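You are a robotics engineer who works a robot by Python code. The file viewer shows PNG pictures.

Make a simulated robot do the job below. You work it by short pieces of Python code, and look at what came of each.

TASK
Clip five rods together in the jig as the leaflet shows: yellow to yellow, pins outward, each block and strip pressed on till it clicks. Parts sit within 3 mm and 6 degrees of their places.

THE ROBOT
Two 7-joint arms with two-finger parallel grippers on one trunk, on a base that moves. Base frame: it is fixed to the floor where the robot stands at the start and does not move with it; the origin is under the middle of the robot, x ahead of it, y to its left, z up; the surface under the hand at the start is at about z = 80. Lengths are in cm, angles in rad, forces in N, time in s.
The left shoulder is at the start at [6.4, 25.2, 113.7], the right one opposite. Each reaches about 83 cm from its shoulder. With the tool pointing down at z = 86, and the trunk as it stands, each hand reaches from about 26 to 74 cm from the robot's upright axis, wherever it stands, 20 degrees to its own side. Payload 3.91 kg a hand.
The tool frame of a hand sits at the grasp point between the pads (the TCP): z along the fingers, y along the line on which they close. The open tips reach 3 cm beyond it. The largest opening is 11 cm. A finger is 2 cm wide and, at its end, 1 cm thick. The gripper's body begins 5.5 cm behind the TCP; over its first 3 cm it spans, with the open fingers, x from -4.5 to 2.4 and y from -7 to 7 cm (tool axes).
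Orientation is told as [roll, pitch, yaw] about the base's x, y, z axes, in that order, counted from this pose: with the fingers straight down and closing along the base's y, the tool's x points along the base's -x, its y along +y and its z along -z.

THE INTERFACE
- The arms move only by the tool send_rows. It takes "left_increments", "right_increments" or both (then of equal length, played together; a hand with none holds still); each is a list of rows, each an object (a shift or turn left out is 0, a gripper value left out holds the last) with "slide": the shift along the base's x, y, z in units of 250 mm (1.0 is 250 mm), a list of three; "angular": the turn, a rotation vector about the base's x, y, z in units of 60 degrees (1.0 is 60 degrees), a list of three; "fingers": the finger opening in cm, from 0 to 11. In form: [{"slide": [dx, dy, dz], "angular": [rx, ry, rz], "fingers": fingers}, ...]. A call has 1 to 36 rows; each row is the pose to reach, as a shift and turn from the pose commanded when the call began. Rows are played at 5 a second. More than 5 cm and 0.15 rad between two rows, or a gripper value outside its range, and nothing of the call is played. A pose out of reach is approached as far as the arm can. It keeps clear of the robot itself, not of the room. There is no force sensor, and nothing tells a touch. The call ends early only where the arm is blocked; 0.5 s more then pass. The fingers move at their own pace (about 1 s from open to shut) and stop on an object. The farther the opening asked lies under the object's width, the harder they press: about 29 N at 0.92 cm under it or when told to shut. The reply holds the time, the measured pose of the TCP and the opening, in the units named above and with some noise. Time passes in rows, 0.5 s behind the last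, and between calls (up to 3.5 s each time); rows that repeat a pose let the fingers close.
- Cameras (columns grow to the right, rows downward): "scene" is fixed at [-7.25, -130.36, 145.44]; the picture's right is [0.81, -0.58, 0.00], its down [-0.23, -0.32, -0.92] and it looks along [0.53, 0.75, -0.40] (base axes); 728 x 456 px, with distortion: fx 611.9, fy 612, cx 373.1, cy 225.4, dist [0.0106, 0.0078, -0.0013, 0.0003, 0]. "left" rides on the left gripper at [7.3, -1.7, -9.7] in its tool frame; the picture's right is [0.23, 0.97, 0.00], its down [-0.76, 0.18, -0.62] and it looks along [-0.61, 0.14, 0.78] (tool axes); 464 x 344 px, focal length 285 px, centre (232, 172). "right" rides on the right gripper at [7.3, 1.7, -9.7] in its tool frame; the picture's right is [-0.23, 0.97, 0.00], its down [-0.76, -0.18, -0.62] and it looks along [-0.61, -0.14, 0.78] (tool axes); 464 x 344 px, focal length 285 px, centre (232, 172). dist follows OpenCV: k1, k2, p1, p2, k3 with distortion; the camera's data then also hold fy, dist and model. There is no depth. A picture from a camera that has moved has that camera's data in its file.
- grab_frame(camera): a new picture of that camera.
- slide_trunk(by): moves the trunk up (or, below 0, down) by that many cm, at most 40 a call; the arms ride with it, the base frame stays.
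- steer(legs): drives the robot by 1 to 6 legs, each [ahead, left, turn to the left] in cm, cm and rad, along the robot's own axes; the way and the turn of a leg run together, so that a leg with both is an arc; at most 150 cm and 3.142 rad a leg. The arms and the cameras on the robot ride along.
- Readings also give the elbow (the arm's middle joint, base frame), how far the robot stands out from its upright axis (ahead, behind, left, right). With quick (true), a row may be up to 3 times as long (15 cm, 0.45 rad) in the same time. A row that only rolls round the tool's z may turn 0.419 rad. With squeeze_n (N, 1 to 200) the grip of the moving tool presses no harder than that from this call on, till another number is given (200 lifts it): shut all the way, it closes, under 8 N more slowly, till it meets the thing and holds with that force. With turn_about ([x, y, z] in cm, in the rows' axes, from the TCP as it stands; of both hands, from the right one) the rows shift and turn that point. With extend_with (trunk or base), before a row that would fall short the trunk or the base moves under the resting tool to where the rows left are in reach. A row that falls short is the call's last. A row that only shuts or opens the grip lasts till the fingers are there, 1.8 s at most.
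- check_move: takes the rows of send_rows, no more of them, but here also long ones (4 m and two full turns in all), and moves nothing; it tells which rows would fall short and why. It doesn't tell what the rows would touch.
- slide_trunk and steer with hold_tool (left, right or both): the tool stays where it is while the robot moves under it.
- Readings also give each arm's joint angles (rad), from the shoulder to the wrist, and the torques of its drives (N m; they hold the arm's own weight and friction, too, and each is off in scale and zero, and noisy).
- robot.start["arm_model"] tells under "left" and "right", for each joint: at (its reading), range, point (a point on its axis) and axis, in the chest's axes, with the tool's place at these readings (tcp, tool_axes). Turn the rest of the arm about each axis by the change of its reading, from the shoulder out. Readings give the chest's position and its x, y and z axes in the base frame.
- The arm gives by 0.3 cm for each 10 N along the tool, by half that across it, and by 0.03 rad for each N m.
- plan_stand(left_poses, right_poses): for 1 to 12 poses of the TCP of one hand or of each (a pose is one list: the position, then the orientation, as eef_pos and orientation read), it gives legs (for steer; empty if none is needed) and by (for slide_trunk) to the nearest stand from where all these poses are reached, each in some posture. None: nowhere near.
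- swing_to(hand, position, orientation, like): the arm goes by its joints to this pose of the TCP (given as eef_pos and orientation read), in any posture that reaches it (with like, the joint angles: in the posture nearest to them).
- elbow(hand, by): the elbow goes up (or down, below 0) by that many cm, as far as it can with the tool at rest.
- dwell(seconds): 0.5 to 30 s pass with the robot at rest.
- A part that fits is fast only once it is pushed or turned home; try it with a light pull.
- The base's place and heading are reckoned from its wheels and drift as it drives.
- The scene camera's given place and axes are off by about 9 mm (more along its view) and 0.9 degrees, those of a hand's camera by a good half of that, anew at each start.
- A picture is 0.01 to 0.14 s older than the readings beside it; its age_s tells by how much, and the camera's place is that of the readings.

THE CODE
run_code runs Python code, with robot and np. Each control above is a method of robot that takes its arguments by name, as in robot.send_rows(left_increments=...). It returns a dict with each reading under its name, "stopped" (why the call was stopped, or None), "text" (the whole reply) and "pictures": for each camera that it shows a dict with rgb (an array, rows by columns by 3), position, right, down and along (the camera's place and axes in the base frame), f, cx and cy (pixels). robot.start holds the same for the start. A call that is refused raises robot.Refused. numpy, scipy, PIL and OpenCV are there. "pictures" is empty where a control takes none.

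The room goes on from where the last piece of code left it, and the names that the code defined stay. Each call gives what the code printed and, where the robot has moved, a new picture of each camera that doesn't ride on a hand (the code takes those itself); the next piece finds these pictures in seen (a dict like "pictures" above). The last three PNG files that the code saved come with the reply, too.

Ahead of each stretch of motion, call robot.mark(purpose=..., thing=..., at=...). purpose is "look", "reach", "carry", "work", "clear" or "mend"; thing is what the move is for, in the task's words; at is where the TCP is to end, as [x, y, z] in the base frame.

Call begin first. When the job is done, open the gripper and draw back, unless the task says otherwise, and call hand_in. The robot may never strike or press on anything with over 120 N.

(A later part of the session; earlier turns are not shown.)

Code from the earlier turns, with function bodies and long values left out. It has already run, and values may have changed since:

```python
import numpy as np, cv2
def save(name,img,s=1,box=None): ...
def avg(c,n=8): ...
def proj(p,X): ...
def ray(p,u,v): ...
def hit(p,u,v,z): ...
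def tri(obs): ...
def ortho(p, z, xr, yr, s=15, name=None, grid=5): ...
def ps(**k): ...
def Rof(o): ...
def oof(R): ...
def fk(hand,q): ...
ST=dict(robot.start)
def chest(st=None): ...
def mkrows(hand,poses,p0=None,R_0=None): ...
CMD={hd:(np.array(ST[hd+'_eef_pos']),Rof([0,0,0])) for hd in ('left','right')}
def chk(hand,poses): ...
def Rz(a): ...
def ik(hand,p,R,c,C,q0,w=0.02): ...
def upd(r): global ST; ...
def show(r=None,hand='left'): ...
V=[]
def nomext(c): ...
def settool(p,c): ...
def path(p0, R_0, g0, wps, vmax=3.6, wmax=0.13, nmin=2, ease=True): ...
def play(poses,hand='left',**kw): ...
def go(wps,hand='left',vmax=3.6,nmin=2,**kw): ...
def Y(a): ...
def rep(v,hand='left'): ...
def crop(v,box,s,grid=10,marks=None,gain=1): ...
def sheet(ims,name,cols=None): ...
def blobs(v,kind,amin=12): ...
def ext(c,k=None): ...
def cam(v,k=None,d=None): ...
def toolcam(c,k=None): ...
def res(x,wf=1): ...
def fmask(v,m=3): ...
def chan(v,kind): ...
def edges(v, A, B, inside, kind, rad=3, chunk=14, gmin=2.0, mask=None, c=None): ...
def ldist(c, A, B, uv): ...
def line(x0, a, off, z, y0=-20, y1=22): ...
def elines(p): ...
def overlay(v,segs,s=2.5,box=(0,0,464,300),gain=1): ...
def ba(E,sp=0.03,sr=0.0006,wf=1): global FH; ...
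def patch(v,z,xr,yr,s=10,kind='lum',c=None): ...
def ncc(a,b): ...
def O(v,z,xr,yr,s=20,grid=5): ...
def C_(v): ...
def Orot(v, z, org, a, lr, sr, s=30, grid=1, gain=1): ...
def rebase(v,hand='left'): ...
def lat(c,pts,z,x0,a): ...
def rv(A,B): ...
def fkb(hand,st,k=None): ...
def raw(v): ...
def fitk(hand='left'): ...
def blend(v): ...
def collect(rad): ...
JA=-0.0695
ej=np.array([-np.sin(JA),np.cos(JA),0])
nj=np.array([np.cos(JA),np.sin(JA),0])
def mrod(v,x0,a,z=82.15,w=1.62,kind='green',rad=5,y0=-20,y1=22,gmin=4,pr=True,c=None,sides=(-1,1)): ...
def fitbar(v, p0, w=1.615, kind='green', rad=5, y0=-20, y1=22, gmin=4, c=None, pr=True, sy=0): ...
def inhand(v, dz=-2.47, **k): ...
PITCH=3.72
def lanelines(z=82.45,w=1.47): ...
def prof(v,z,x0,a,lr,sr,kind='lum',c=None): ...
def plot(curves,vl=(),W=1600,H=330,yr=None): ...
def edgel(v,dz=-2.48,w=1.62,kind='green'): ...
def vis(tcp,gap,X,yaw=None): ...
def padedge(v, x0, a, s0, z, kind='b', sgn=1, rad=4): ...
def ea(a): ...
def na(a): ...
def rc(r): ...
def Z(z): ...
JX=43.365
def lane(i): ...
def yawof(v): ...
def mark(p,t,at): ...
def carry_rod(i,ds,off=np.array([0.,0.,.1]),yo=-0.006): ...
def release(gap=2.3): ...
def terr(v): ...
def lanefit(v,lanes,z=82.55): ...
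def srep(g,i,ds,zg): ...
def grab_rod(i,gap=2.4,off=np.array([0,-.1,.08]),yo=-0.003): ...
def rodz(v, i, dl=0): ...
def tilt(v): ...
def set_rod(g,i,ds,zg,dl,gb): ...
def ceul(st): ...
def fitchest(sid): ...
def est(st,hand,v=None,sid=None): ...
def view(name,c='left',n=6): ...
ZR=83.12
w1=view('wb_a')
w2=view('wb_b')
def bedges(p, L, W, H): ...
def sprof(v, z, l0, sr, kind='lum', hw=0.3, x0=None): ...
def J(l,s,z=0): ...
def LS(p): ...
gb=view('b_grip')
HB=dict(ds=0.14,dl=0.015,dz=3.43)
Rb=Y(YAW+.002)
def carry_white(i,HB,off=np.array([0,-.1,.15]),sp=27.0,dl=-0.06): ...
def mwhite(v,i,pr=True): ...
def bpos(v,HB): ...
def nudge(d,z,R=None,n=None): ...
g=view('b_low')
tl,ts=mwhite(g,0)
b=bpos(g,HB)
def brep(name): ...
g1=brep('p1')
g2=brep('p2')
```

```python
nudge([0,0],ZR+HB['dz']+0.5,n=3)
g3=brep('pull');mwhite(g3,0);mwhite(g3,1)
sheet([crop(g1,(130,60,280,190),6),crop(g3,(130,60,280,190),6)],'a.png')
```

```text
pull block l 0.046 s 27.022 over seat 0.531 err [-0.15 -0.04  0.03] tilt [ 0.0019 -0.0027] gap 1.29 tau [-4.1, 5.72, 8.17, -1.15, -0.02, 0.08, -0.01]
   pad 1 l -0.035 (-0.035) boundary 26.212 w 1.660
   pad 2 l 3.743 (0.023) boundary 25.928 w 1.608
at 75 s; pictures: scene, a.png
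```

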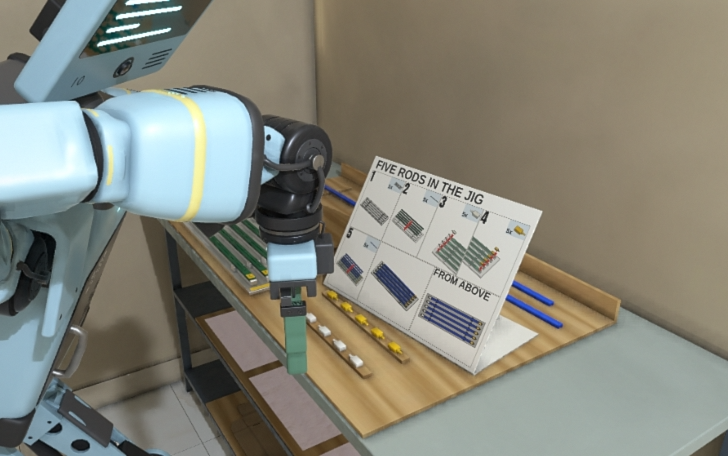

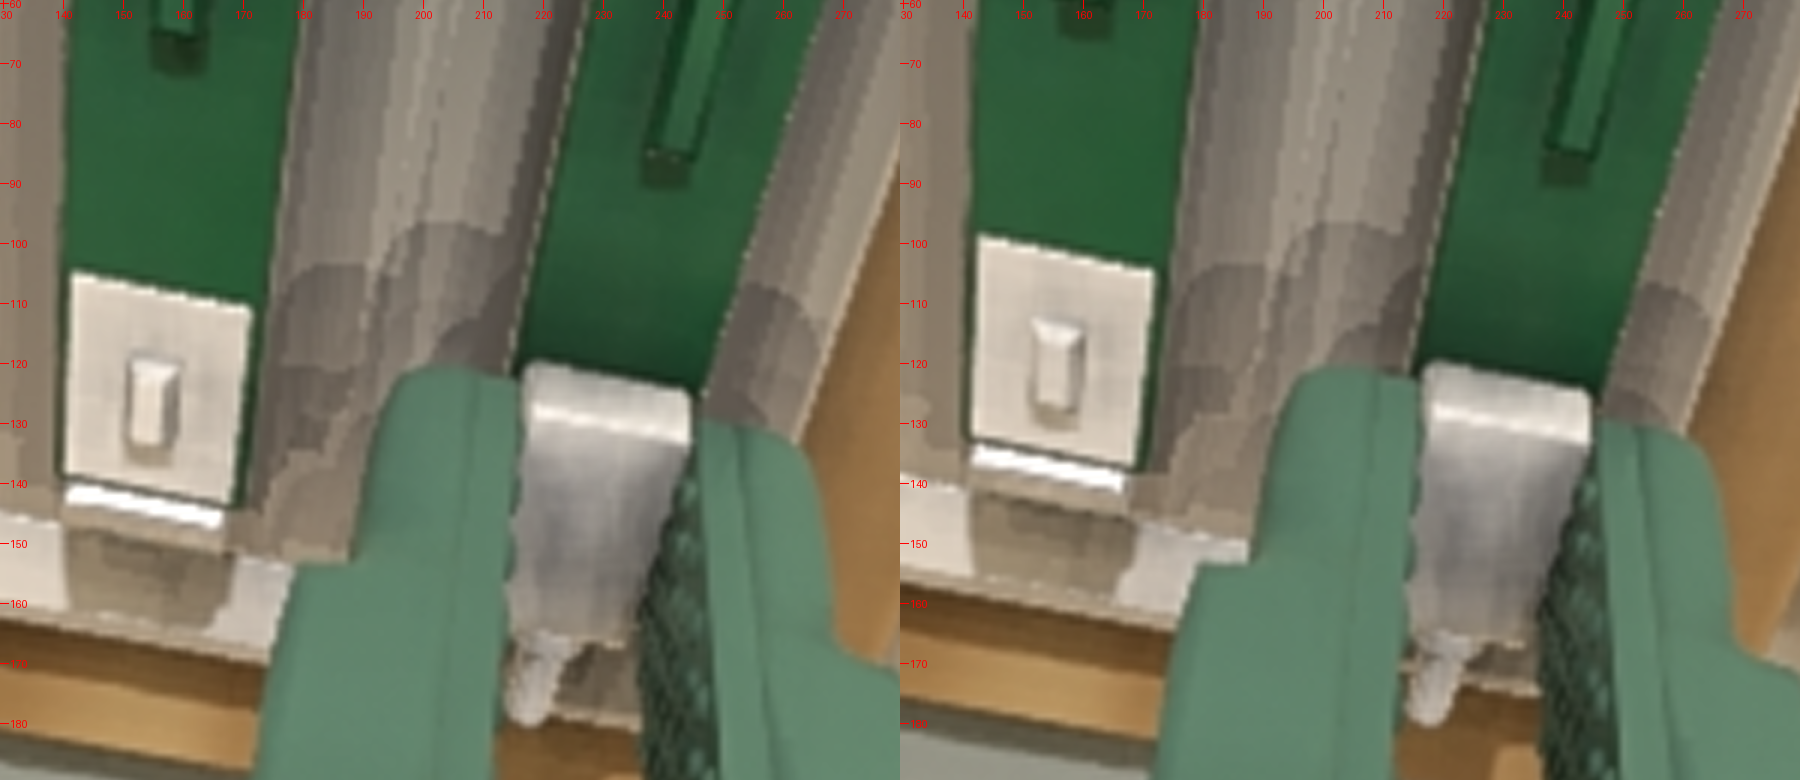

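```python
nudge([0,-0.04],ZR+HB['dz']-0.15,n=2)
g4=brep('down');mwhite(g4,0);mwhite(g4,1)
def mblock(v,l0,s0,kind='b',pinfar=True,zt=82.35,H=0.75,L=2.18,W=1.39,pr=True,rad=6):
    # centre of a block lying on its rail, from its outline
    c=C_(v);M=fmask(v,1)
    for rd in (rad,3):
        dl=[];ds=[]
        for sg in(-1,1):
            pts=edges(v,J(l0+sg*W/2,s0-L/2+.25,zt),J(l0+sg*W/2,s0+L/2-.25,zt),-sg*nj,kind,rad=rd,c=c,mask=M,chunk=9,gmin=6)
            if pts: dl.append(np.median([LS(hit(c,*q,zt))[0] for q in pts])-l0-sg*W/2)
        segs=[(L/2,zt,(-.6,-.38),-1),(L/2,zt,(.38,.6),-1),(-L/2,zt-H,(-.5,.5),1)] if pinfar else [(L/2,zt,(-.5,.5),-1),(-L/2,zt-H,(-.6,-.38),1),(-L/2,zt-H,(.38,.6),1)]
        for s_,z,(a,b),sg in segs:
            pts=edges(v,J(l0+a,s0+s_,z),J(l0+b,s0+s_,z),sg*ej,kind,rad=rd,c=c,mask=M,chunk=100,gmin=6)
            if pts: ds.append(LS(hit(c,*pts[0],z))[1]-s0-s_)
        if dl: l0+=np.mean(dl)
        if ds: s0+=np.mean(ds)
    if pr: print('   block l %.3f s %.3f'%(l0,s0),np.round(dl,2),np.round(ds,2))
    return (l0,s0) if dl and ds else None
print(mblock(w1,3.75,-35.74),mblock(w2,3.75,-35.74),mblock(w1,3.75,-41.35))
```

```text
down block l 0.132 s 26.972 over seat 0.095 err [-0.06 -0.04  0.25] tilt [-0.0025 -0.0019] gap 1.29 tau [-3.65, 5.19, 6.86, -1.56, -0.52, -0.14, 0.05]
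   pad 1 l 0.092 (0.092) boundary 25.926 w 1.609
   pad 2 l 3.726 (0.006) boundary 25.954 w 1.611
   block l 3.731 s -35.731 [ 0. -0.] [0.]
   block l 3.754 s -35.738 [-0.  0.] [0.]
   block l 3.739 s -41.379 [-0.  0.] [0.]
(np.float64(3.7306246947657717), np.float64(-35.730922143396306)) (np.float64(3.7536145586292946), np.float64(-35.737960900539164)) (np.float64(3.7394280259885027), np.float64(-41.37879310497922))
at 76 s; pictures: scene
```

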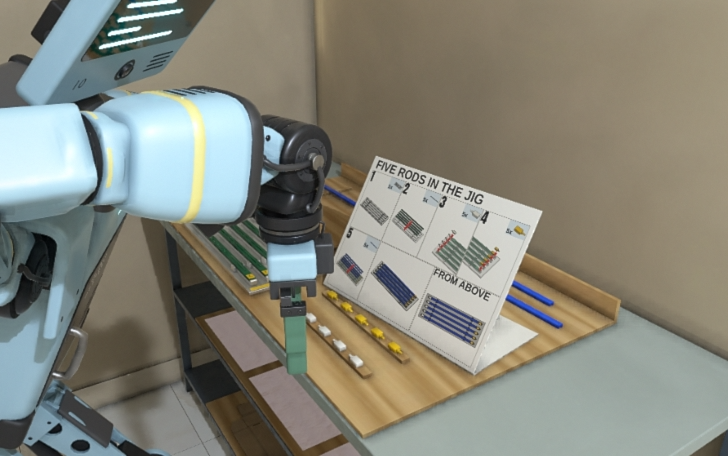

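```python
print('block1 in hand by near edge',mblock(gb,3.83,-35.7),LS(gb['tcp']))
def let_go(what,gap=2.3):
    p,R=CMD['left'];mark('clear',what,p+Z(2.5));play([(p+Z(0.1),R,gap)])
def pick_block(l0,s0,what,kind='b',pinfar=True,via=None,gap=2.4,off=np.array([0,-.1,.05])):
    T=J(l0,s0)-off;p=CMD['left'][0]
    mark('reach',what,T+Z(84.95))
    go([(q,Rb,gap) for q in via(p,T)]+[(T+Z(86.6),Rb,gap)],vmax=4.4)
    g=view('b_pre');rep(g)
    m=mblock(g,l0,s0,kind,pinfar,rad=8)
    if m is None or abs(m[0]-l0)>.5 or abs(m[1]-s0)>.5: print('block not where expected');return None
    t=LS(g['tcp']);dz=(terr(g)[2]+.1)/2
    nudge([m[0]-t[0],m[1]-t[1]],84.95-dz,n=3)
    g=view('b_at');t=LS(g['tcp']);print('at',t.round(2),terr(g).round(2))
    if not 84.72<t[2]<85.2: print('height off');return None
    play([(*CMD['left'],0.3)])
    gb=view('b_grip');t=LS(gb['tcp']);m2=mblock(gb,t[0],m[1],kind,pinfar,rad=4);print('grip',t.round(2),'gap',ST['left_finger_gap'])
    if m2 is None or not 1.15<ST['left_finger_gap']<1.45: print('grip off');return None
    HB=dict(ds=m2[1]-t[1],dl=0.015,dz=t[2]-81.6+0.1,gb=gb);print({k:round(HB[k],3) for k in('ds','dl','dz')})
    return HB
def via_w(p,T): return [p+Z(2.2),np.array([max(p[0],47),p[1]-6,90.3]),np.array([max(49,(p[0]+T[0])/2),-10,90.3]),T+[.5,4,88.6]]
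def carry_white(i,HB,off=np.array([-.15,-.08,.1]),sp=26.97,dl=0.03):
    p=CMD['left'][0];T=J(i*PITCH+dl-HB['dl'],sp-HB['ds'])-off
    mark('carry','white block',T+Z(ZR+HB['dz']))
    xm=max(49,(p[0]+T[0])/2)
    go([(p+Z(2.0),Rb,None),([p[0]+1.2,p[1]+5,89.6],Rb,None),([xm,-10,90.3],Rb,None),([T[0]-.3,T[1]-5,89.4],Rb,None),(T+Z(ZR+HB['dz']+1.5),Rb,None),(T+Z(ZR+HB['dz']+0.75),Rb,None)],vmax=4.4)
    g=view('b_hov');rep(g);return g
let_go('white block')
g=view('b_rel');crop(g,(130,60,280,190),6).save('b.png')
HB=pick_block(3.74,-41.38,'white block',via=via_w)
if HB:
    g=carry_white(1,HB);tl,ts=mwhite(g,1);b=bpos(g,HB);print('block',b,'to go',tl-b[0],ts-b[1])
    sheet([crop(HB['gb'],(130,60,300,190),5),crop(g,(130,60,340,190),5)],'a.png')
```

```text
block l 3.830 s -35.664 [] [0.02 0.  ]
block1 in hand by near edge None [  3.82846793 -35.81290102  85.03090724]
b_pre tcp [ 44.12 -41.68  86.74] [-0.0037  0.0005  1.5006] err [-0.1  -0.24  0.19] [-0.0008 -0.0036 -0.0027] read-cam [-0.03  0.04  0.03] gap 2.4 t 81.0 
   q [1.702, 0.524, -1.415, 1.941, -1.855, 1.658, 0.241] tau [17.41, 0.38, 8.37, 2.23, -0.23, -0.08, -0.05] elb [50.63, -11.6, 103.77] chest [5.03, -31.5, 114.36]
   block l 3.759 s -41.307 [-0.01  0.01] [0.]
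at [  3.65 -41.08  84.89] [-0.19 -0.    0.09]
   block l 3.685 s -41.328 [] [0.]
grip [  3.69 -41.08  84.89] gap 1.28
grip off
at 82 s; pictures: scene, b.png
```

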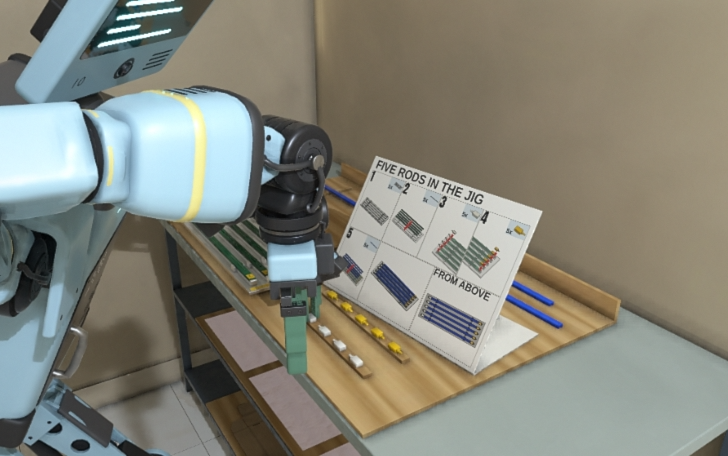

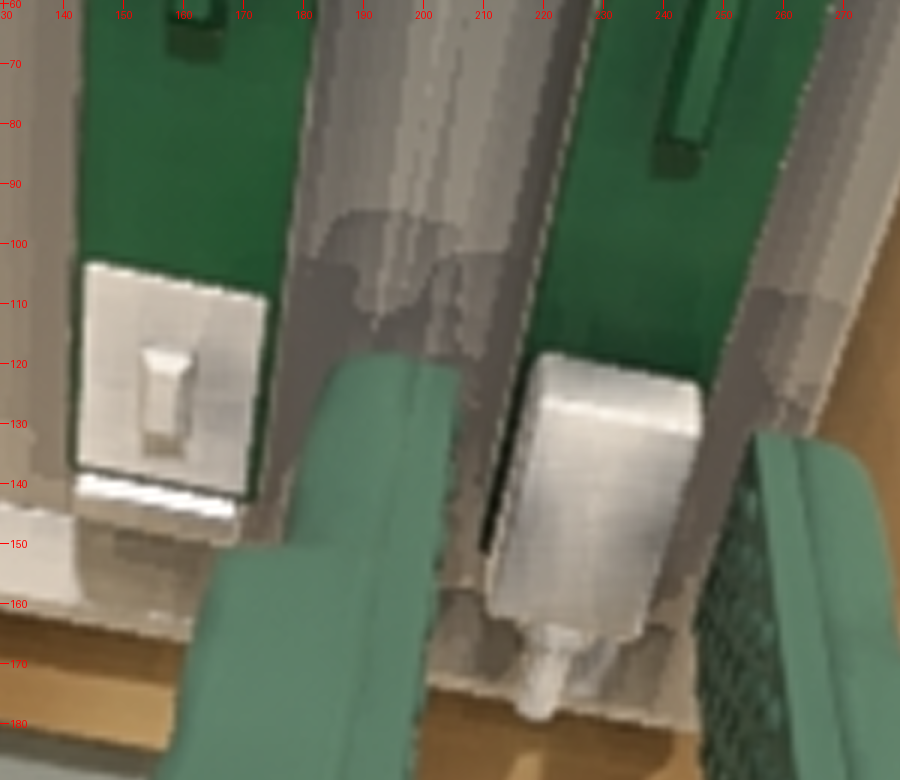

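```python
_mb=mblock
def mblock(v,l0,s0,kind='b',pinfar=True,zt=82.35,H=0.75,L=2.18,W=1.39,pr=True,rad=6,need=True):
    c=C_(v);M=fmask(v,1 if need else 0)
    for rd in (rad,3):
        dl=[];ds=[]
        for sg in(-1,1) if need else ():
            pts=edges(v,J(l0+sg*W/2,s0-L/2+.25,zt),J(l0+sg*W/2,s0+L/2-.25,zt),-sg*nj,kind,rad=rd,c=c,mask=M,chunk=9,gmin=6)
            if pts: dl.append(np.median([LS(hit(c,*q,zt))[0] for q in pts])-l0-sg*W/2)
        segs=[(-L/2,zt-H,(-.45,.45),1)] if pinfar else [(L/2,zt,(-.45,.2),-1)]
        for s_,z,(a,b),sg in segs:
            pts=edges(v,J(l0+a,s0+s_,z),J(l0+b,s0+s_,z),sg*ej,kind,rad=rd,c=c,mask=M,chunk=100,gmin=6)
            if pts: ds.append(LS(hit(c,*pts[0],z))[1]-s0-s_)
        if dl: l0+=np.mean(dl)
        if ds: s0+=np.mean(ds)
    if pr: print('   block l %.3f s %.3f'%(l0,s0),np.round(dl,2),np.round(ds,2))
    return (l0,s0) if (dl or not need) and ds else None
def hold_of(gb,s0,kind='b',pinfar=True):
    t=LS(gb['tcp']);m2=mblock(gb,t[0],s0,kind,pinfar,rad=4,need=False);print('grip',t.round(2),'gap',ST['left_finger_gap'])
    if m2 is None or not 1.15<ST['left_finger_gap']<1.45: print('grip off');return None
    HB=dict(ds=m2[1]-t[1],dl=0.015,dz=t[2]-81.6+0.1,gb=gb);print({k:round(float(HB[k]),3) for k in('ds','dl','dz')});return HB
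def pick_block(l0,s0,what,kind='b',pinfar=True,via=None,gap=2.4,off=np.array([-.1,-.15,.1])):
    T=J(l0,s0)-off;p=CMD['left'][0]
    mark('reach',what,T+Z(84.95))
    go([(q,Rb,gap) for q in via(p,T)]+[(T+Z(86.6),Rb,gap)],vmax=4.4)
    g=view('b_pre');rep(g)
    m=mblock(g,l0,s0,kind,pinfar,rad=8)
    if m is None or abs(m[0]-l0)>.5 or abs(m[1]-s0)>.5: print('block not where expected');return None
    t=LS(g['tcp']);dz=(terr(g)[2]+.1)/2
    nudge([(m[0]-t[0])*.8,(m[1]-t[1])*.7],84.95-dz,n=3)
    g=view('b_at');t=LS(g['tcp']);print('at',t.round(2),terr(g).round(2))
    if not 84.72<t[2]<85.2: print('height off');return None
    play([(*CMD['left'],0.3)])
    return hold_of(view('b_grip'),m[1],kind,pinfar)
HB=hold_of(V[-1],-41.31)
if HB:
    g=carry_white(1,HB);tl,ts=mwhite(g,1);b=bpos(g,HB);print('block',b,'to go',tl-b[0],ts-b[1])
    sheet([crop(HB['gb'],(130,60,300,190),5),crop(g,(130,60,340,190),5)],'a.png')
```

```text
block l 3.685 s -41.327 [] [-0.]
grip [  3.69 -41.08  84.89] gap 1.28
{'ds': -0.246, 'dl': 0.015, 'dz': 3.39}
b_hov tcp [49.12 26.9  87.3 ] [-0.0021  0.001   1.5008] err [-0.01 -0.07  0.14] [-0.0012 -0.002  -0.0025] read-cam [ 0.02 -0.07  0.07] gap 1.27 t 86.5 
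   q [1.677, 2.112, -1.684, 1.621, -1.391, 1.141, -1.681] tau [-2.45, 7.19, 8.14, -0.91, -0.21, -0.07, 0.03] elb [20.8, 22.78, 118.4] chest [4.95, -31.34, 114.57]
   pad 2 l 3.658 (-0.062) boundary 25.900 w 1.610
block [ 3.8955138  26.98436195 83.9136123 ] to go -0.23710418490954455 -0.0844198380688681
at 87 s; pictures: scene
```

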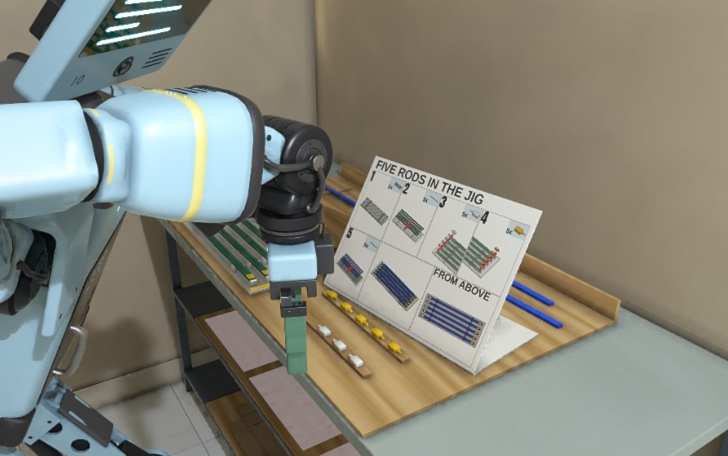

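```python
def rodw(v,i,s0,s1):
    k=i*PITCH*.07;m=mrod(v,JX+i*PITCH/np.cos(JA),JA,z=ZR,y0=s0-k,y1=s1-k,rad=7,pr=False)
    return np.nan if m is None else m[2]
def seat_block(g,i,meas,what,srange):
    tl,ts=meas(g,i);b=bpos(g,HB);d=np.array([tl-b[0],ts-b[1]]);print('to go',d.round(3),'height',round(b[2]-ZR,2))
    if not np.isfinite(d).all() or np.abs(d).max()>.6: print('bad measure');return False
    z0=ZR+HB['dz']-(terr(g)[2]+.1)/2
    if np.abs(d).max()>.12:
        nudge(d*.9,z0+.5,n=2);g=view('b_low');tl,ts2=meas(g,i);b=bpos(g,HB)
        if np.isfinite(ts2) and abs(ts2-ts)<.15: ts=ts2
        d=np.array([tl-b[0],ts-b[1]]);print('to go',d.round(3),'height',round(b[2]-ZR,2))
        if np.abs(d).max()>.25: print('still off');return False
    mark('work',what,J(tl,ts,ZR+HB['dz']))
    p,R=CMD['left'];q=p+.8*(d[0]*nj+d[1]*ej);q[2]=0
    play([(q+Z(z),R,None) for z in (min(p[2],z0+.4),z0,z0-.4,z0-.8,z0-.8)])
    g1=brep('press');w1_=rodw(g1,i,*srange)
    if bpos(g1,HB)[2]-ZR>.13: print('block stands high');sheet([crop(g1,(130,40,320,240),6)],'a.png');return False
    play([(q+Z(z),R,None) for z in (z0-.1,z0+.42)])
    g2=brep('pull');w2_=rodw(g2,i,*srange);lift=(w2_/1.61-1)*(C_(g2)['position'][2]-ZR)
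    print('rod width pressed %.3f pulled %.3f -> rod lifted %.2f'%(w1_,w2_,lift))
    sheet([crop(g1,(130,40,320,240),4.5),crop(g2,(130,40,320,240),4.5)],'a.png')
    if not lift>.5*(bpos(g2,HB)[2]-ZR): print('did not hold');return False
    d=bpos(g1,HB)-bpos(g2,HB);q=q+.6*(d[0]*nj+d[1]*ej)
    play([(q+Z(z),R,None) for z in (z0+.1,z0-.2)])
    g3=brep('down');print('rod width %.3f'%rodw(g3,i,*srange))
    return bpos(g3,HB)[2]-ZR<.1
ok=seat_block(g,1,mwhite,'white block',(17,25.2));print(ok)
```

```text
pad 2 l 3.658 (-0.062) boundary 25.900 w 1.610
to go [-0.237 -0.084] height 0.79
   pad 2 l 3.721 (0.001) boundary 25.844 w 1.612
to go [0.045 0.059] height 0.54
press block l 3.761 s 26.924 over seat 0.006 err [ 0.01 -0.11  0.93] tilt [ 0.0001 -0.008 ] gap 1.27 tau [-3.52, 2.19, 1.91, 0.52, 0.11, -0.23, 0.01]
pull block l 3.740 s 26.866 over seat 0.209 err [ 0.   -0.16 -0.09] tilt [-0.0007 -0.0026] gap 1.27 tau [-2.48, 7.29, 7.97, -0.93, -0.17, -0.05, 0.04]
rod width pressed 1.605 pulled 1.628 -> rod lifted 0.14
down block l 3.725 s 26.888 over seat -0.004 err [-0.04 -0.16  0.32] tilt [-0.0047 -0.0061] gap 1.27 tau [-3.11, 5.88, 4.29, -2.23, -0.75, -0.21, -0.03]
rod width 1.605
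True
at 90 s; pictures: scene, a.png
```

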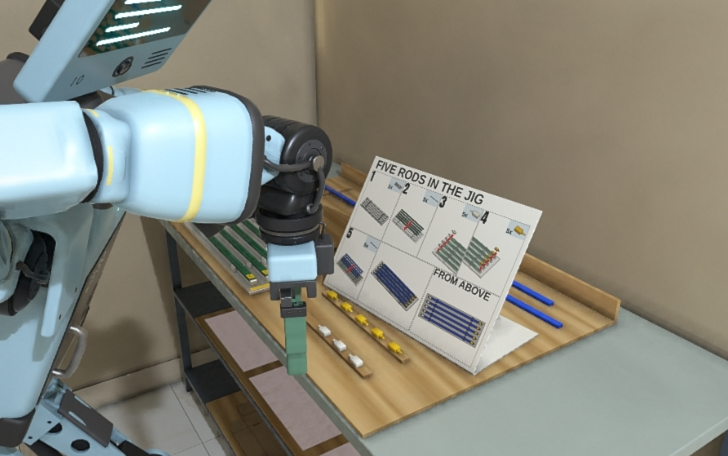

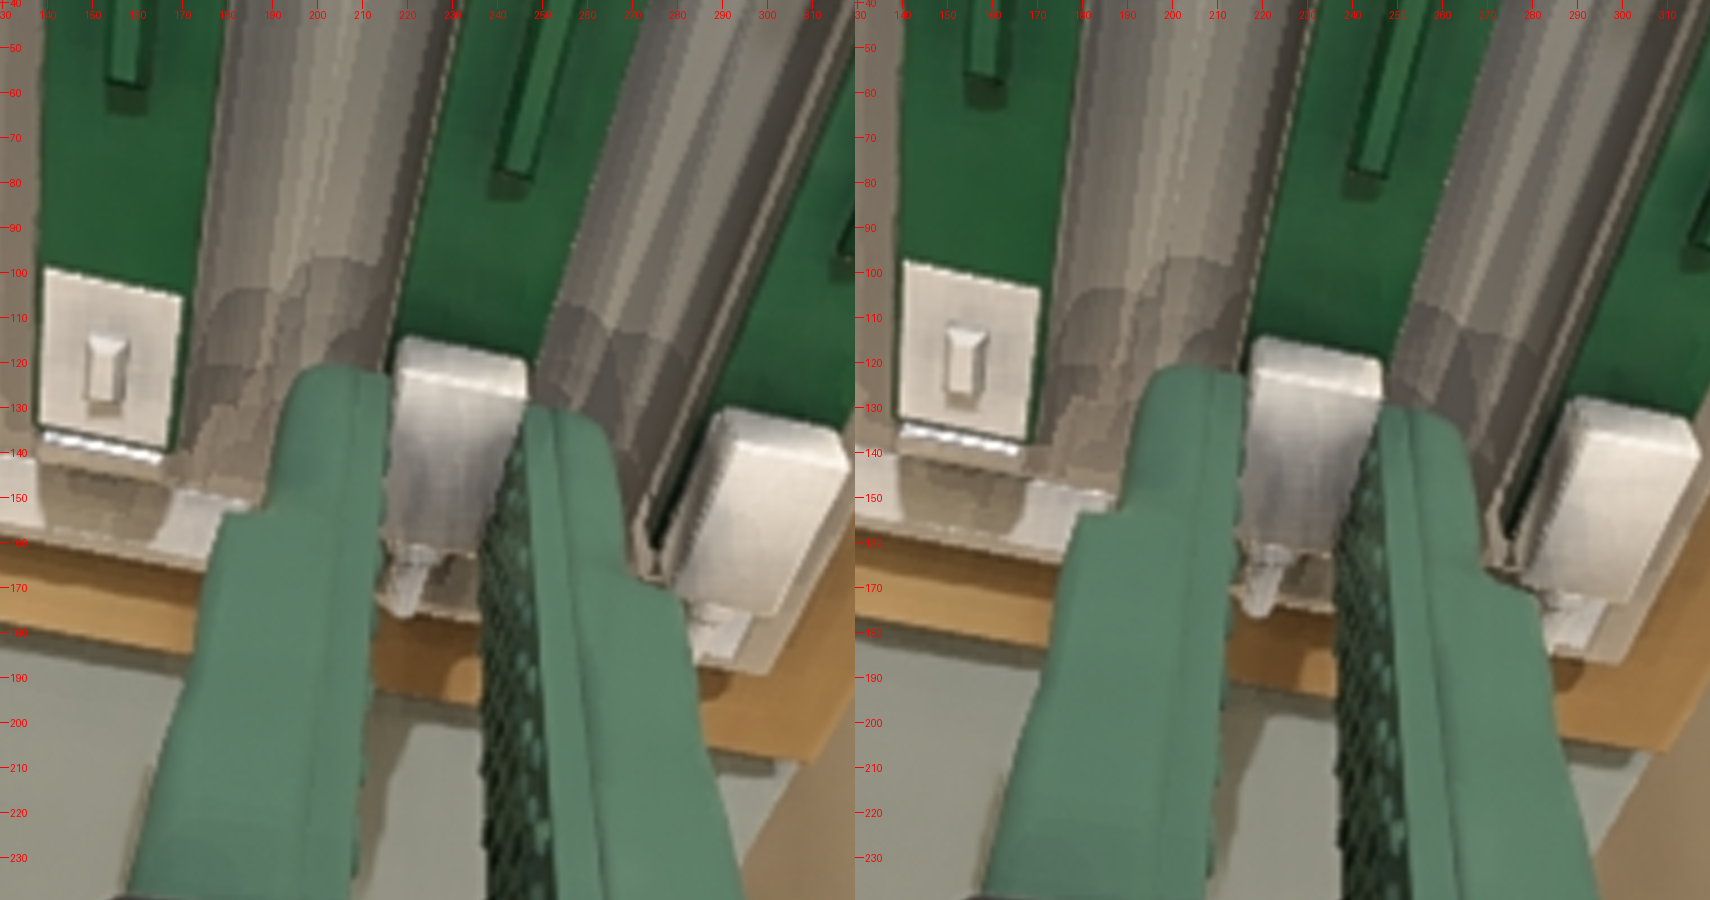

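```python
import inspect
def seat_block(g,i,meas,what,srange):
    tl,ts=meas(g,i);b=bpos(g,HB);d=np.array([tl-b[0],ts-b[1]]);print('to go',d.round(3),'height',round(b[2]-ZR,2))
    if not np.isfinite(d).all() or np.abs(d).max()>.6: print('bad measure');return False
    z0=ZR+HB['dz']-(terr(g)[2]+.1)/2
    if np.abs(d).max()>.14:
        nudge(d*.8,z0+.5,n=2);g=view('b_low');tl,ts2=meas(g,i);b=bpos(g,HB)
        if np.isfinite(ts2) and abs(ts2-ts)<.15: ts=ts2
        d=np.array([tl-b[0],ts-b[1]]);print('to go',d.round(3),'height',round(b[2]-ZR,2))
        if np.abs(d).max()>.25: print('still off');return False
    mark('work',what,J(tl,ts,ZR+HB['dz']))
    p,R=CMD['left'];q=p+.8*(d[0]*nj+d[1]*ej);q[2]=0
    play([(q+Z(z),R,None) for z in (min(p[2],z0+.4),z0,z0-.4,z0-.75,z0-.75)])
    g1=brep('press');w1_=rodw(g1,i,*srange)
    if bpos(g1,HB)[2]-ZR>.13: print('block stands high');sheet([crop(g1,(130,40,320,240),6)],'a.png');return False
    play([(q+Z(z),R,None) for z in (z0-.1,z0+.52)])
    g2=brep('pull');w2_=rodw(g2,i,*srange);lift=(w2_/1.608-1)*(C_(g2)['position'][2]-ZR)
    print('rod width pressed %.3f pulled %.3f -> rod lifted %.2f'%(w1_,w2_,lift))
    sheet([crop(g1,(130,40,320,240),4.5),crop(g2,(130,40,320,240),4.5)],'seat%d.png'%len(V))
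    if not lift>.5*(bpos(g2,HB)[2]-ZR): print('did not hold');return False
    d=bpos(g1,HB)-bpos(g2,HB);q=q+.5*(d[0]*nj+d[1]*ej)
    play([(q+Z(z),R,None) for z in (z0+.15,z0-.12)])
    g3=brep('down');print('rod width %.3f'%rodw(g3,i,*srange))
    return bpos(g3,HB)[2]-ZR<.12
def white(i):
    global HB,g
    let_go('white block')
    HB=pick_block(3.74,-35.72-5.62*i,'white block',via=via_w)
    if not HB: return False
    g=carry_white(i,HB,off=np.array([-.05,-.07,.12]),sp=26.93,dl=-0.01)
    return seat_block(g,i,mwhite,'white block',(17,25.2))
print(white(2))
```

```text
b_pre tcp [ 44.04 -47.02  86.52] [-0.0051  0.0015  1.4993] err [ 0.1  -0.06  0.02] [-0.0018 -0.005  -0.004 ] read-cam [ 0.03 -0.02 -0.05] gap 2.37 t 94.9 
   q [1.709, 0.367, -1.408, 1.765, -1.873, 1.665, 0.216] tau [18.65, -0.61, 8.39, 2.6, -0.23, -0.09, 0.04] elb [49.85, -16.94, 103.55] chest [5.1, -31.41, 114.32]
   block l 3.728 s -46.881 [-0.  0.] [0.]
at [  3.71 -46.88  84.82] [ 0.05 -0.06 -0.07]
   block l 3.671 s -46.914 [] [0.]
grip [  3.67 -46.86  84.76] gap 1.24
{'ds': -0.051, 'dl': 0.015, 'dz': 3.256}
b_hov tcp [52.71 26.58 87.18] [-0.0051  0.003   1.5004] err [0.02 0.11 0.17] [-0.0033 -0.0049 -0.0029] read-cam [-0.08  0.02  0.03] gap 1.24 t 100.7 
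   q [1.628, 2.014, -1.628, 1.52, -1.354, 1.15, -1.686] tau [-0.72, 8.44, 8.17, -1.07, -0.18, -0.04, 0.06] elb [24.58, 22.41, 118.03] chest [5.05, -31.44, 114.33]
   pad 3 l 7.410 (-0.030) boundary 25.938 w 1.608
to go [-0.094 -0.165] height 0.8
   pad 3 l 7.387 (-0.053) boundary 25.994 w 1.613
to go [-0.014  0.131] height 0.58
press block l 7.442 s 26.927 over seat -0.004 err [ 0.01 -0.04  0.88] tilt [-0.0033 -0.0119] gap 1.24 tau [-3.43, 5.35, 1.61, -0.43, -0.37, 0.25, 0.0]
pull block l 7.274 s 26.992 over seat 0.592 err [-0.13  0.02  0.21] tilt [-0.0001 -0.0054] gap 1.24 tau [-0.74, 8.35, 7.86, -1.26, -0.1, 0.0, 0.03]
rod width pressed 1.598 pulled 1.670 -> rod lifted 0.50
down block l 7.505 s 26.839 over seat 0.052 err [ 0.01 -0.09  0.31] tilt [-0.0044 -0.0037] gap 1.24 tau [0.26, 8.28, 7.46, -2.25, -0.46, -0.24, 0.0]
rod width 1.606
True
at 104 s; pictures: scene, seat69.png
```

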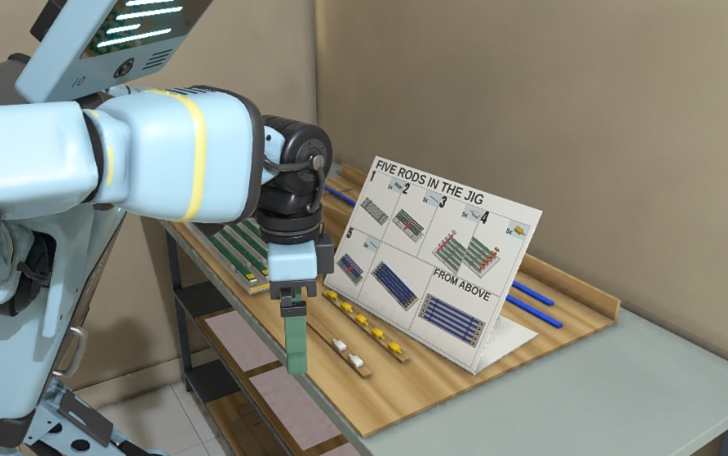

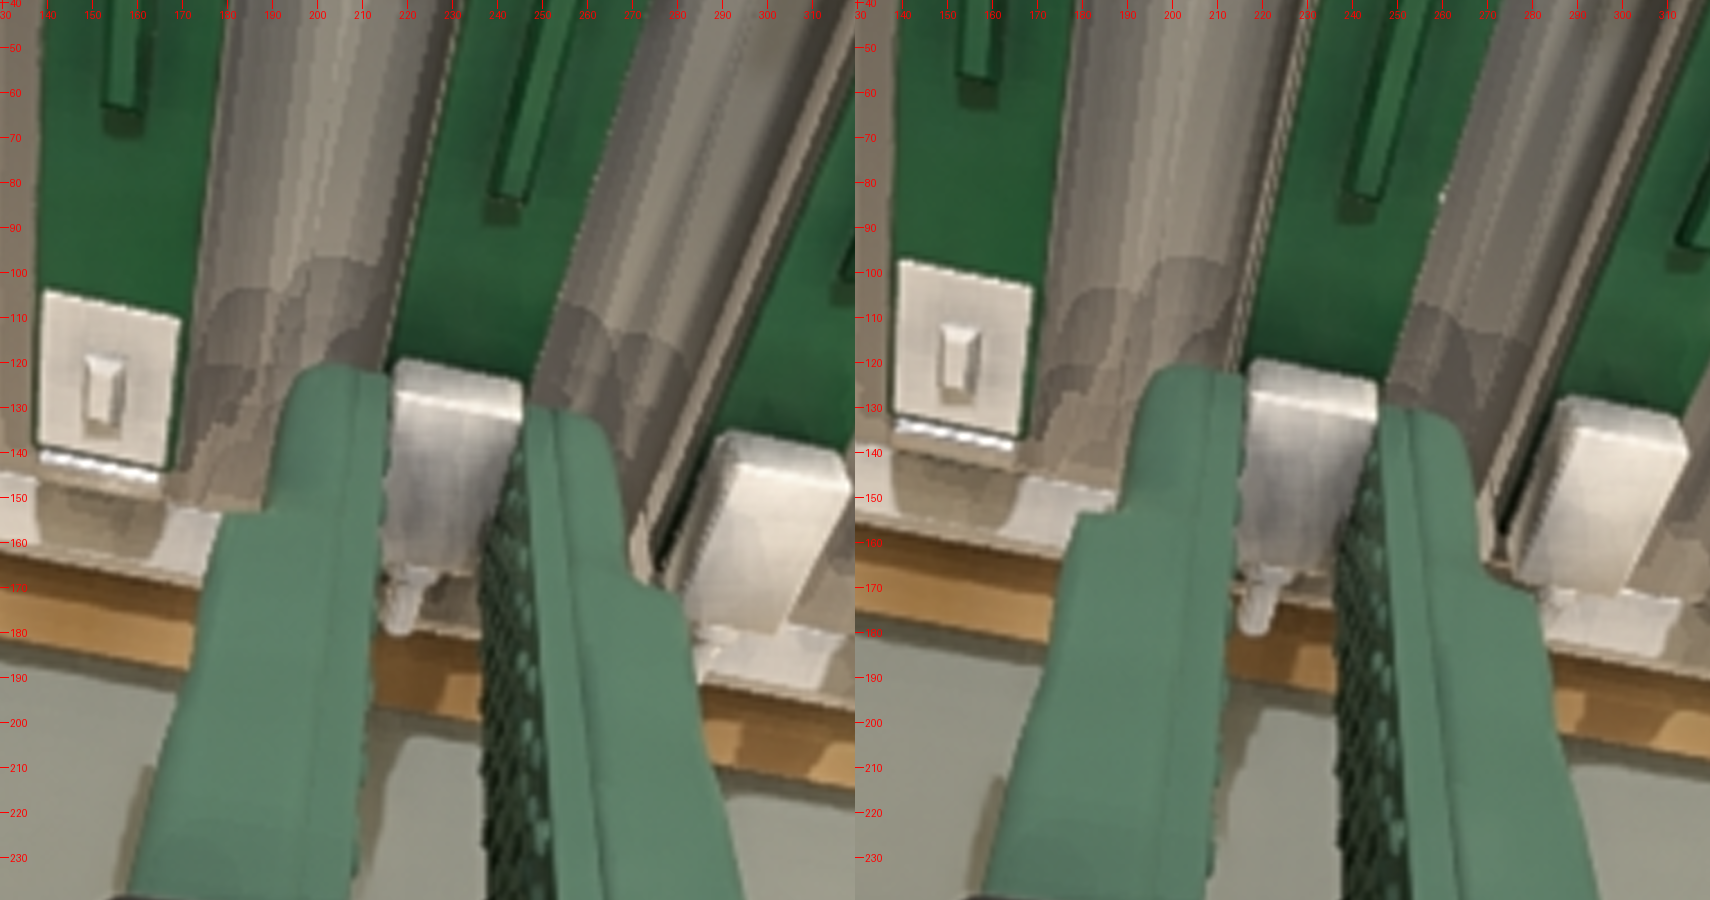

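```python
print(white(3))
```

```text
b_pre tcp [ 43.63 -52.53  86.79] [-0.004   0.0016  1.4988] err [0.08 0.03 0.29] [-0.0018 -0.0039 -0.0045] read-cam [-0.07 -0.03 -0.04] gap 2.39 t 109.6 
   q [1.723, 0.201, -1.398, 1.562, -1.888, 1.669, 0.176] tau [19.64, -1.2, 8.34, 2.83, -0.22, -0.08, -0.02] elb [48.52, -21.77, 103.6] chest [5.06, -31.46, 114.35]
   block l 3.732 s -52.483 [-0.  0.] [0.]
at [  3.73 -52.59  84.82] [ 0.04 -0.1   0.07]
   block l 3.693 s -52.527 [] [-0.]
grip [  3.69 -52.62  84.83] gap 1.28
{'ds': 0.091, 'dl': 0.015, 'dz': 3.328}
b_hov tcp [56.55 25.93 87.16] [-0.0019 -0.0019  1.5001] err [ 0.16 -0.14  0.08] [ 0.0018 -0.0021 -0.0032] read-cam [-0.06 -0.08 -0.05] gap 1.28 t 115.9 
   q [1.595, 1.901, -1.573, 1.403, -1.349, 1.182, -1.682] tau [1.43, 9.54, 7.7, -1.21, -0.16, -0.01, 0.02] elb [28.13, 21.84, 117.14] chest [4.98, -31.41, 114.65]
   pad 4 l 11.104 (-0.056) boundary 25.917 w 1.607
to go [-0.27   0.033] height 0.71
   pad 4 l 11.079 (-0.081) boundary 25.951 w 1.612
to go [ 0.05  -0.034] height 0.57
press block l 11.181 s 26.934 over seat -0.061 err [ 0.13 -0.08  0.78] tilt [ 0.0003 -0.0076] gap 1.28 tau [-0.79, 6.55, 3.69, -0.43, -0.19, 0.0, 0.05]
pull block l 11.192 s 26.915 over seat 0.657 err [ 0.16 -0.11  0.23] tilt [ 0.0036 -0.0024] gap 1.28 tau [1.08, 9.53, 7.75, -1.37, -0.14, 0.03, 0.05]
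rod width pressed 1.605 pulled 1.690 -> rod lifted 0.66
down block l 11.187 s 26.824 over seat -0.022 err [ 0.16 -0.2   0.19] tilt [-0.0008 -0.0014] gap 1.28 tau [0.94, 9.23, 7.62, -1.55, -0.12, 0.1, -0.04]
rod width 1.611
True
at 119 s; pictures: scene, seat77.png
```

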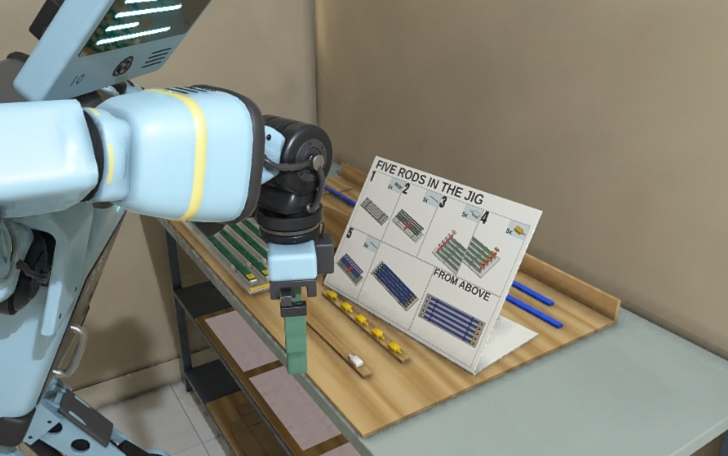

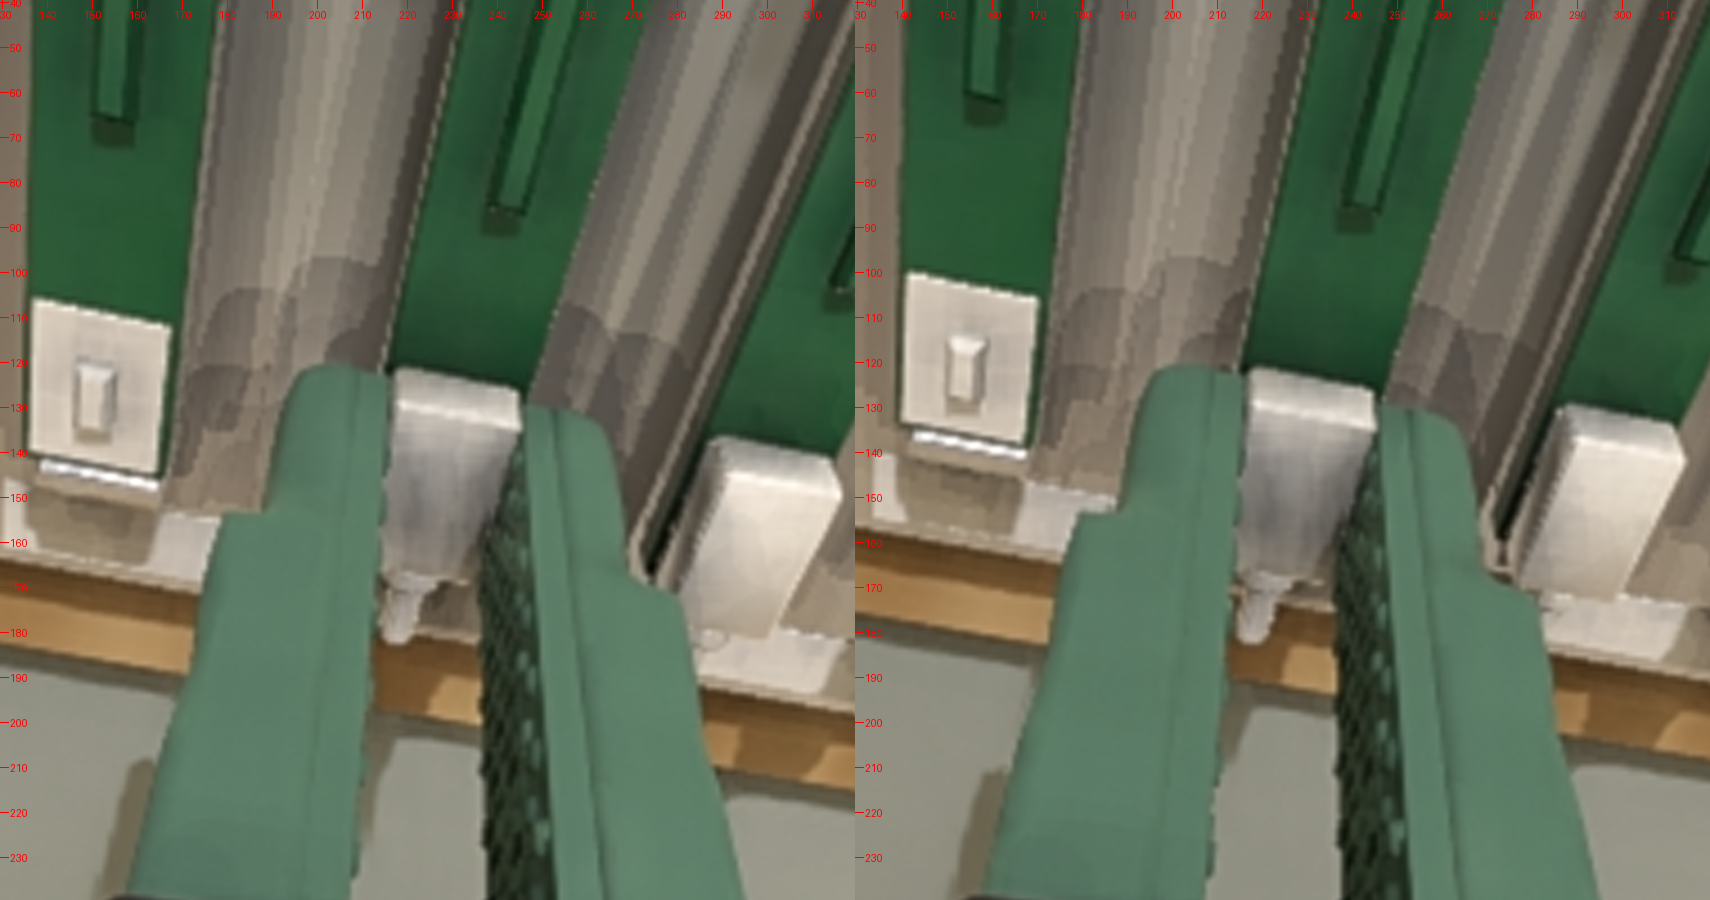

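```python
PULL=0.44
def seat_block(g,i,meas,what,srange):
    tl,ts=meas(g,i);b=bpos(g,HB);d=np.array([tl-b[0],ts-b[1]]);print('to go',d.round(3),'height',round(b[2]-ZR,2))
    if not np.isfinite(d).all() or np.abs(d).max()>.6: print('bad measure');return False
    z0=ZR+HB['dz']-(terr(g)[2]+.1)/2
    if np.abs(d).max()>.14:
        nudge(d*.75,z0+.5,n=2);g=view('b_low');tl,ts2=meas(g,i);b=bpos(g,HB)
        if np.isfinite(ts2) and abs(ts2-ts)<.15: ts=ts2
        d=np.array([tl-b[0],ts-b[1]]);print('to go',d.round(3),'height',round(b[2]-ZR,2))
        if np.abs(d).max()>.25: print('still off');return False
    mark('work',what,J(tl,ts,ZR+HB['dz']))
    p,R=CMD['left'];q=p+.8*(d[0]*nj+d[1]*ej);q[2]=0
    play([(q+Z(z),R,None) for z in (min(p[2],z0+.4),z0,z0-.4,z0-.75,z0-.75)])
    g1=brep('press');w1_=rodw(g1,i,*srange)
    if bpos(g1,HB)[2]-ZR>.13: print('block stands high');sheet([crop(g1,(130,40,320,240),6)],'high%d.png'%len(V));return False
    play([(q+Z(z),R,None) for z in (z0-.1,z0+PULL)])
    g2=brep('pull');w2_=rodw(g2,i,*srange);lift=(w2_/1.608-1)*(C_(g2)['position'][2]-ZR)
    print('rod width pressed %.3f pulled %.3f -> rod lifted %.2f'%(w1_,w2_,lift))
    sheet([crop(g1,(130,40,320,280),4.),crop(g2,(130,40,320,280),4.)],'seat%d.png'%len(V))
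    if not lift>.5*(bpos(g2,HB)[2]-ZR): print('did not hold');return False
    d=bpos(g1,HB)-bpos(g2,HB);q=q+.4*(d[0]*nj+d[1]*ej)
    play([(q+Z(z),R,None) for z in (z0+.1,z0-.18)])
    g3=brep('down');print('rod width %.3f'%rodw(g3,i,*srange))
    return bpos(g3,HB)[2]-ZR<.12
print(white(4))
```

```text
b_pre tcp [ 43.36 -58.23  86.68] [-0.0017 -0.0027  1.4993] err [ 0.21 -0.06  0.18] [ 0.0026 -0.0019 -0.004 ] read-cam [-0.03 -0.   -0.14] gap 2.39 t 124.8 
   q [1.747, 0.021, -1.4, 1.299, -1.899, 1.646, 0.099] tau [20.9, -2.08, 7.78, 2.65, -0.24, -0.08, 0.06] elb [45.47, -27.43, 104.54] chest [5.07, -31.39, 114.43]
   block l 3.694 s -58.097 [-0.    0.01] [-0.]
at [  3.66 -58.14  84.94] [ 0.1  -0.1   0.13]
   block l 3.677 s -58.125 [] [-0.]
grip [  3.68 -58.17  85.03] gap 1.26
{'ds': 0.042, 'dl': 0.015, 'dz': 3.527}
b_hov tcp [60.16 25.63 87.14] [-0.0018 -0.      1.4995] err [ 0.06 -0.23 -0.13] [-0.0001 -0.0018 -0.0038] read-cam [-0.14  0.06 -0.04] gap 1.29 t 131.5 
   q [1.508, 1.796, -1.464, 1.264, -1.323, 1.215, -1.712] tau [3.02, 11.4, 7.64, -1.34, -0.19, -0.06, 0.05] elb [31.01, 20.64, 115.9] chest [5.08, -31.38, 114.43]
   pad 5 l 14.892 (0.012) boundary 25.907 w 1.616
to go [-0.107  0.131] height 0.5
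press block l 14.831 s 26.954 over seat -0.038 err [-0.03 -0.15  0.69] tilt [-0.0006 -0.0071] gap 1.29 tau [0.72, 7.71, 3.72, -0.95, -0.24, 0.02, 0.03]
pull block l 14.844 s 27.052 over seat 0.498 err [ 0.   -0.06  0.04] tilt [ 0.0017 -0.0015] gap 1.29 tau [3.06, 11.69, 7.41, -1.32, -0.07, -0.06, 0.02]
rod width pressed 1.612 pulled 1.673 -> rod lifted 0.53
down block l 14.887 s 26.879 over seat -0.043 err [ 0.05 -0.18  0.12] tilt [-0.0034 -0.001 ] gap 1.29 tau [3.27, 12.41, 6.7, -2.74, -0.55, -0.16, -0.03]
rod width 1.613
True
at 134 s; pictures: scene, seat84.png
```

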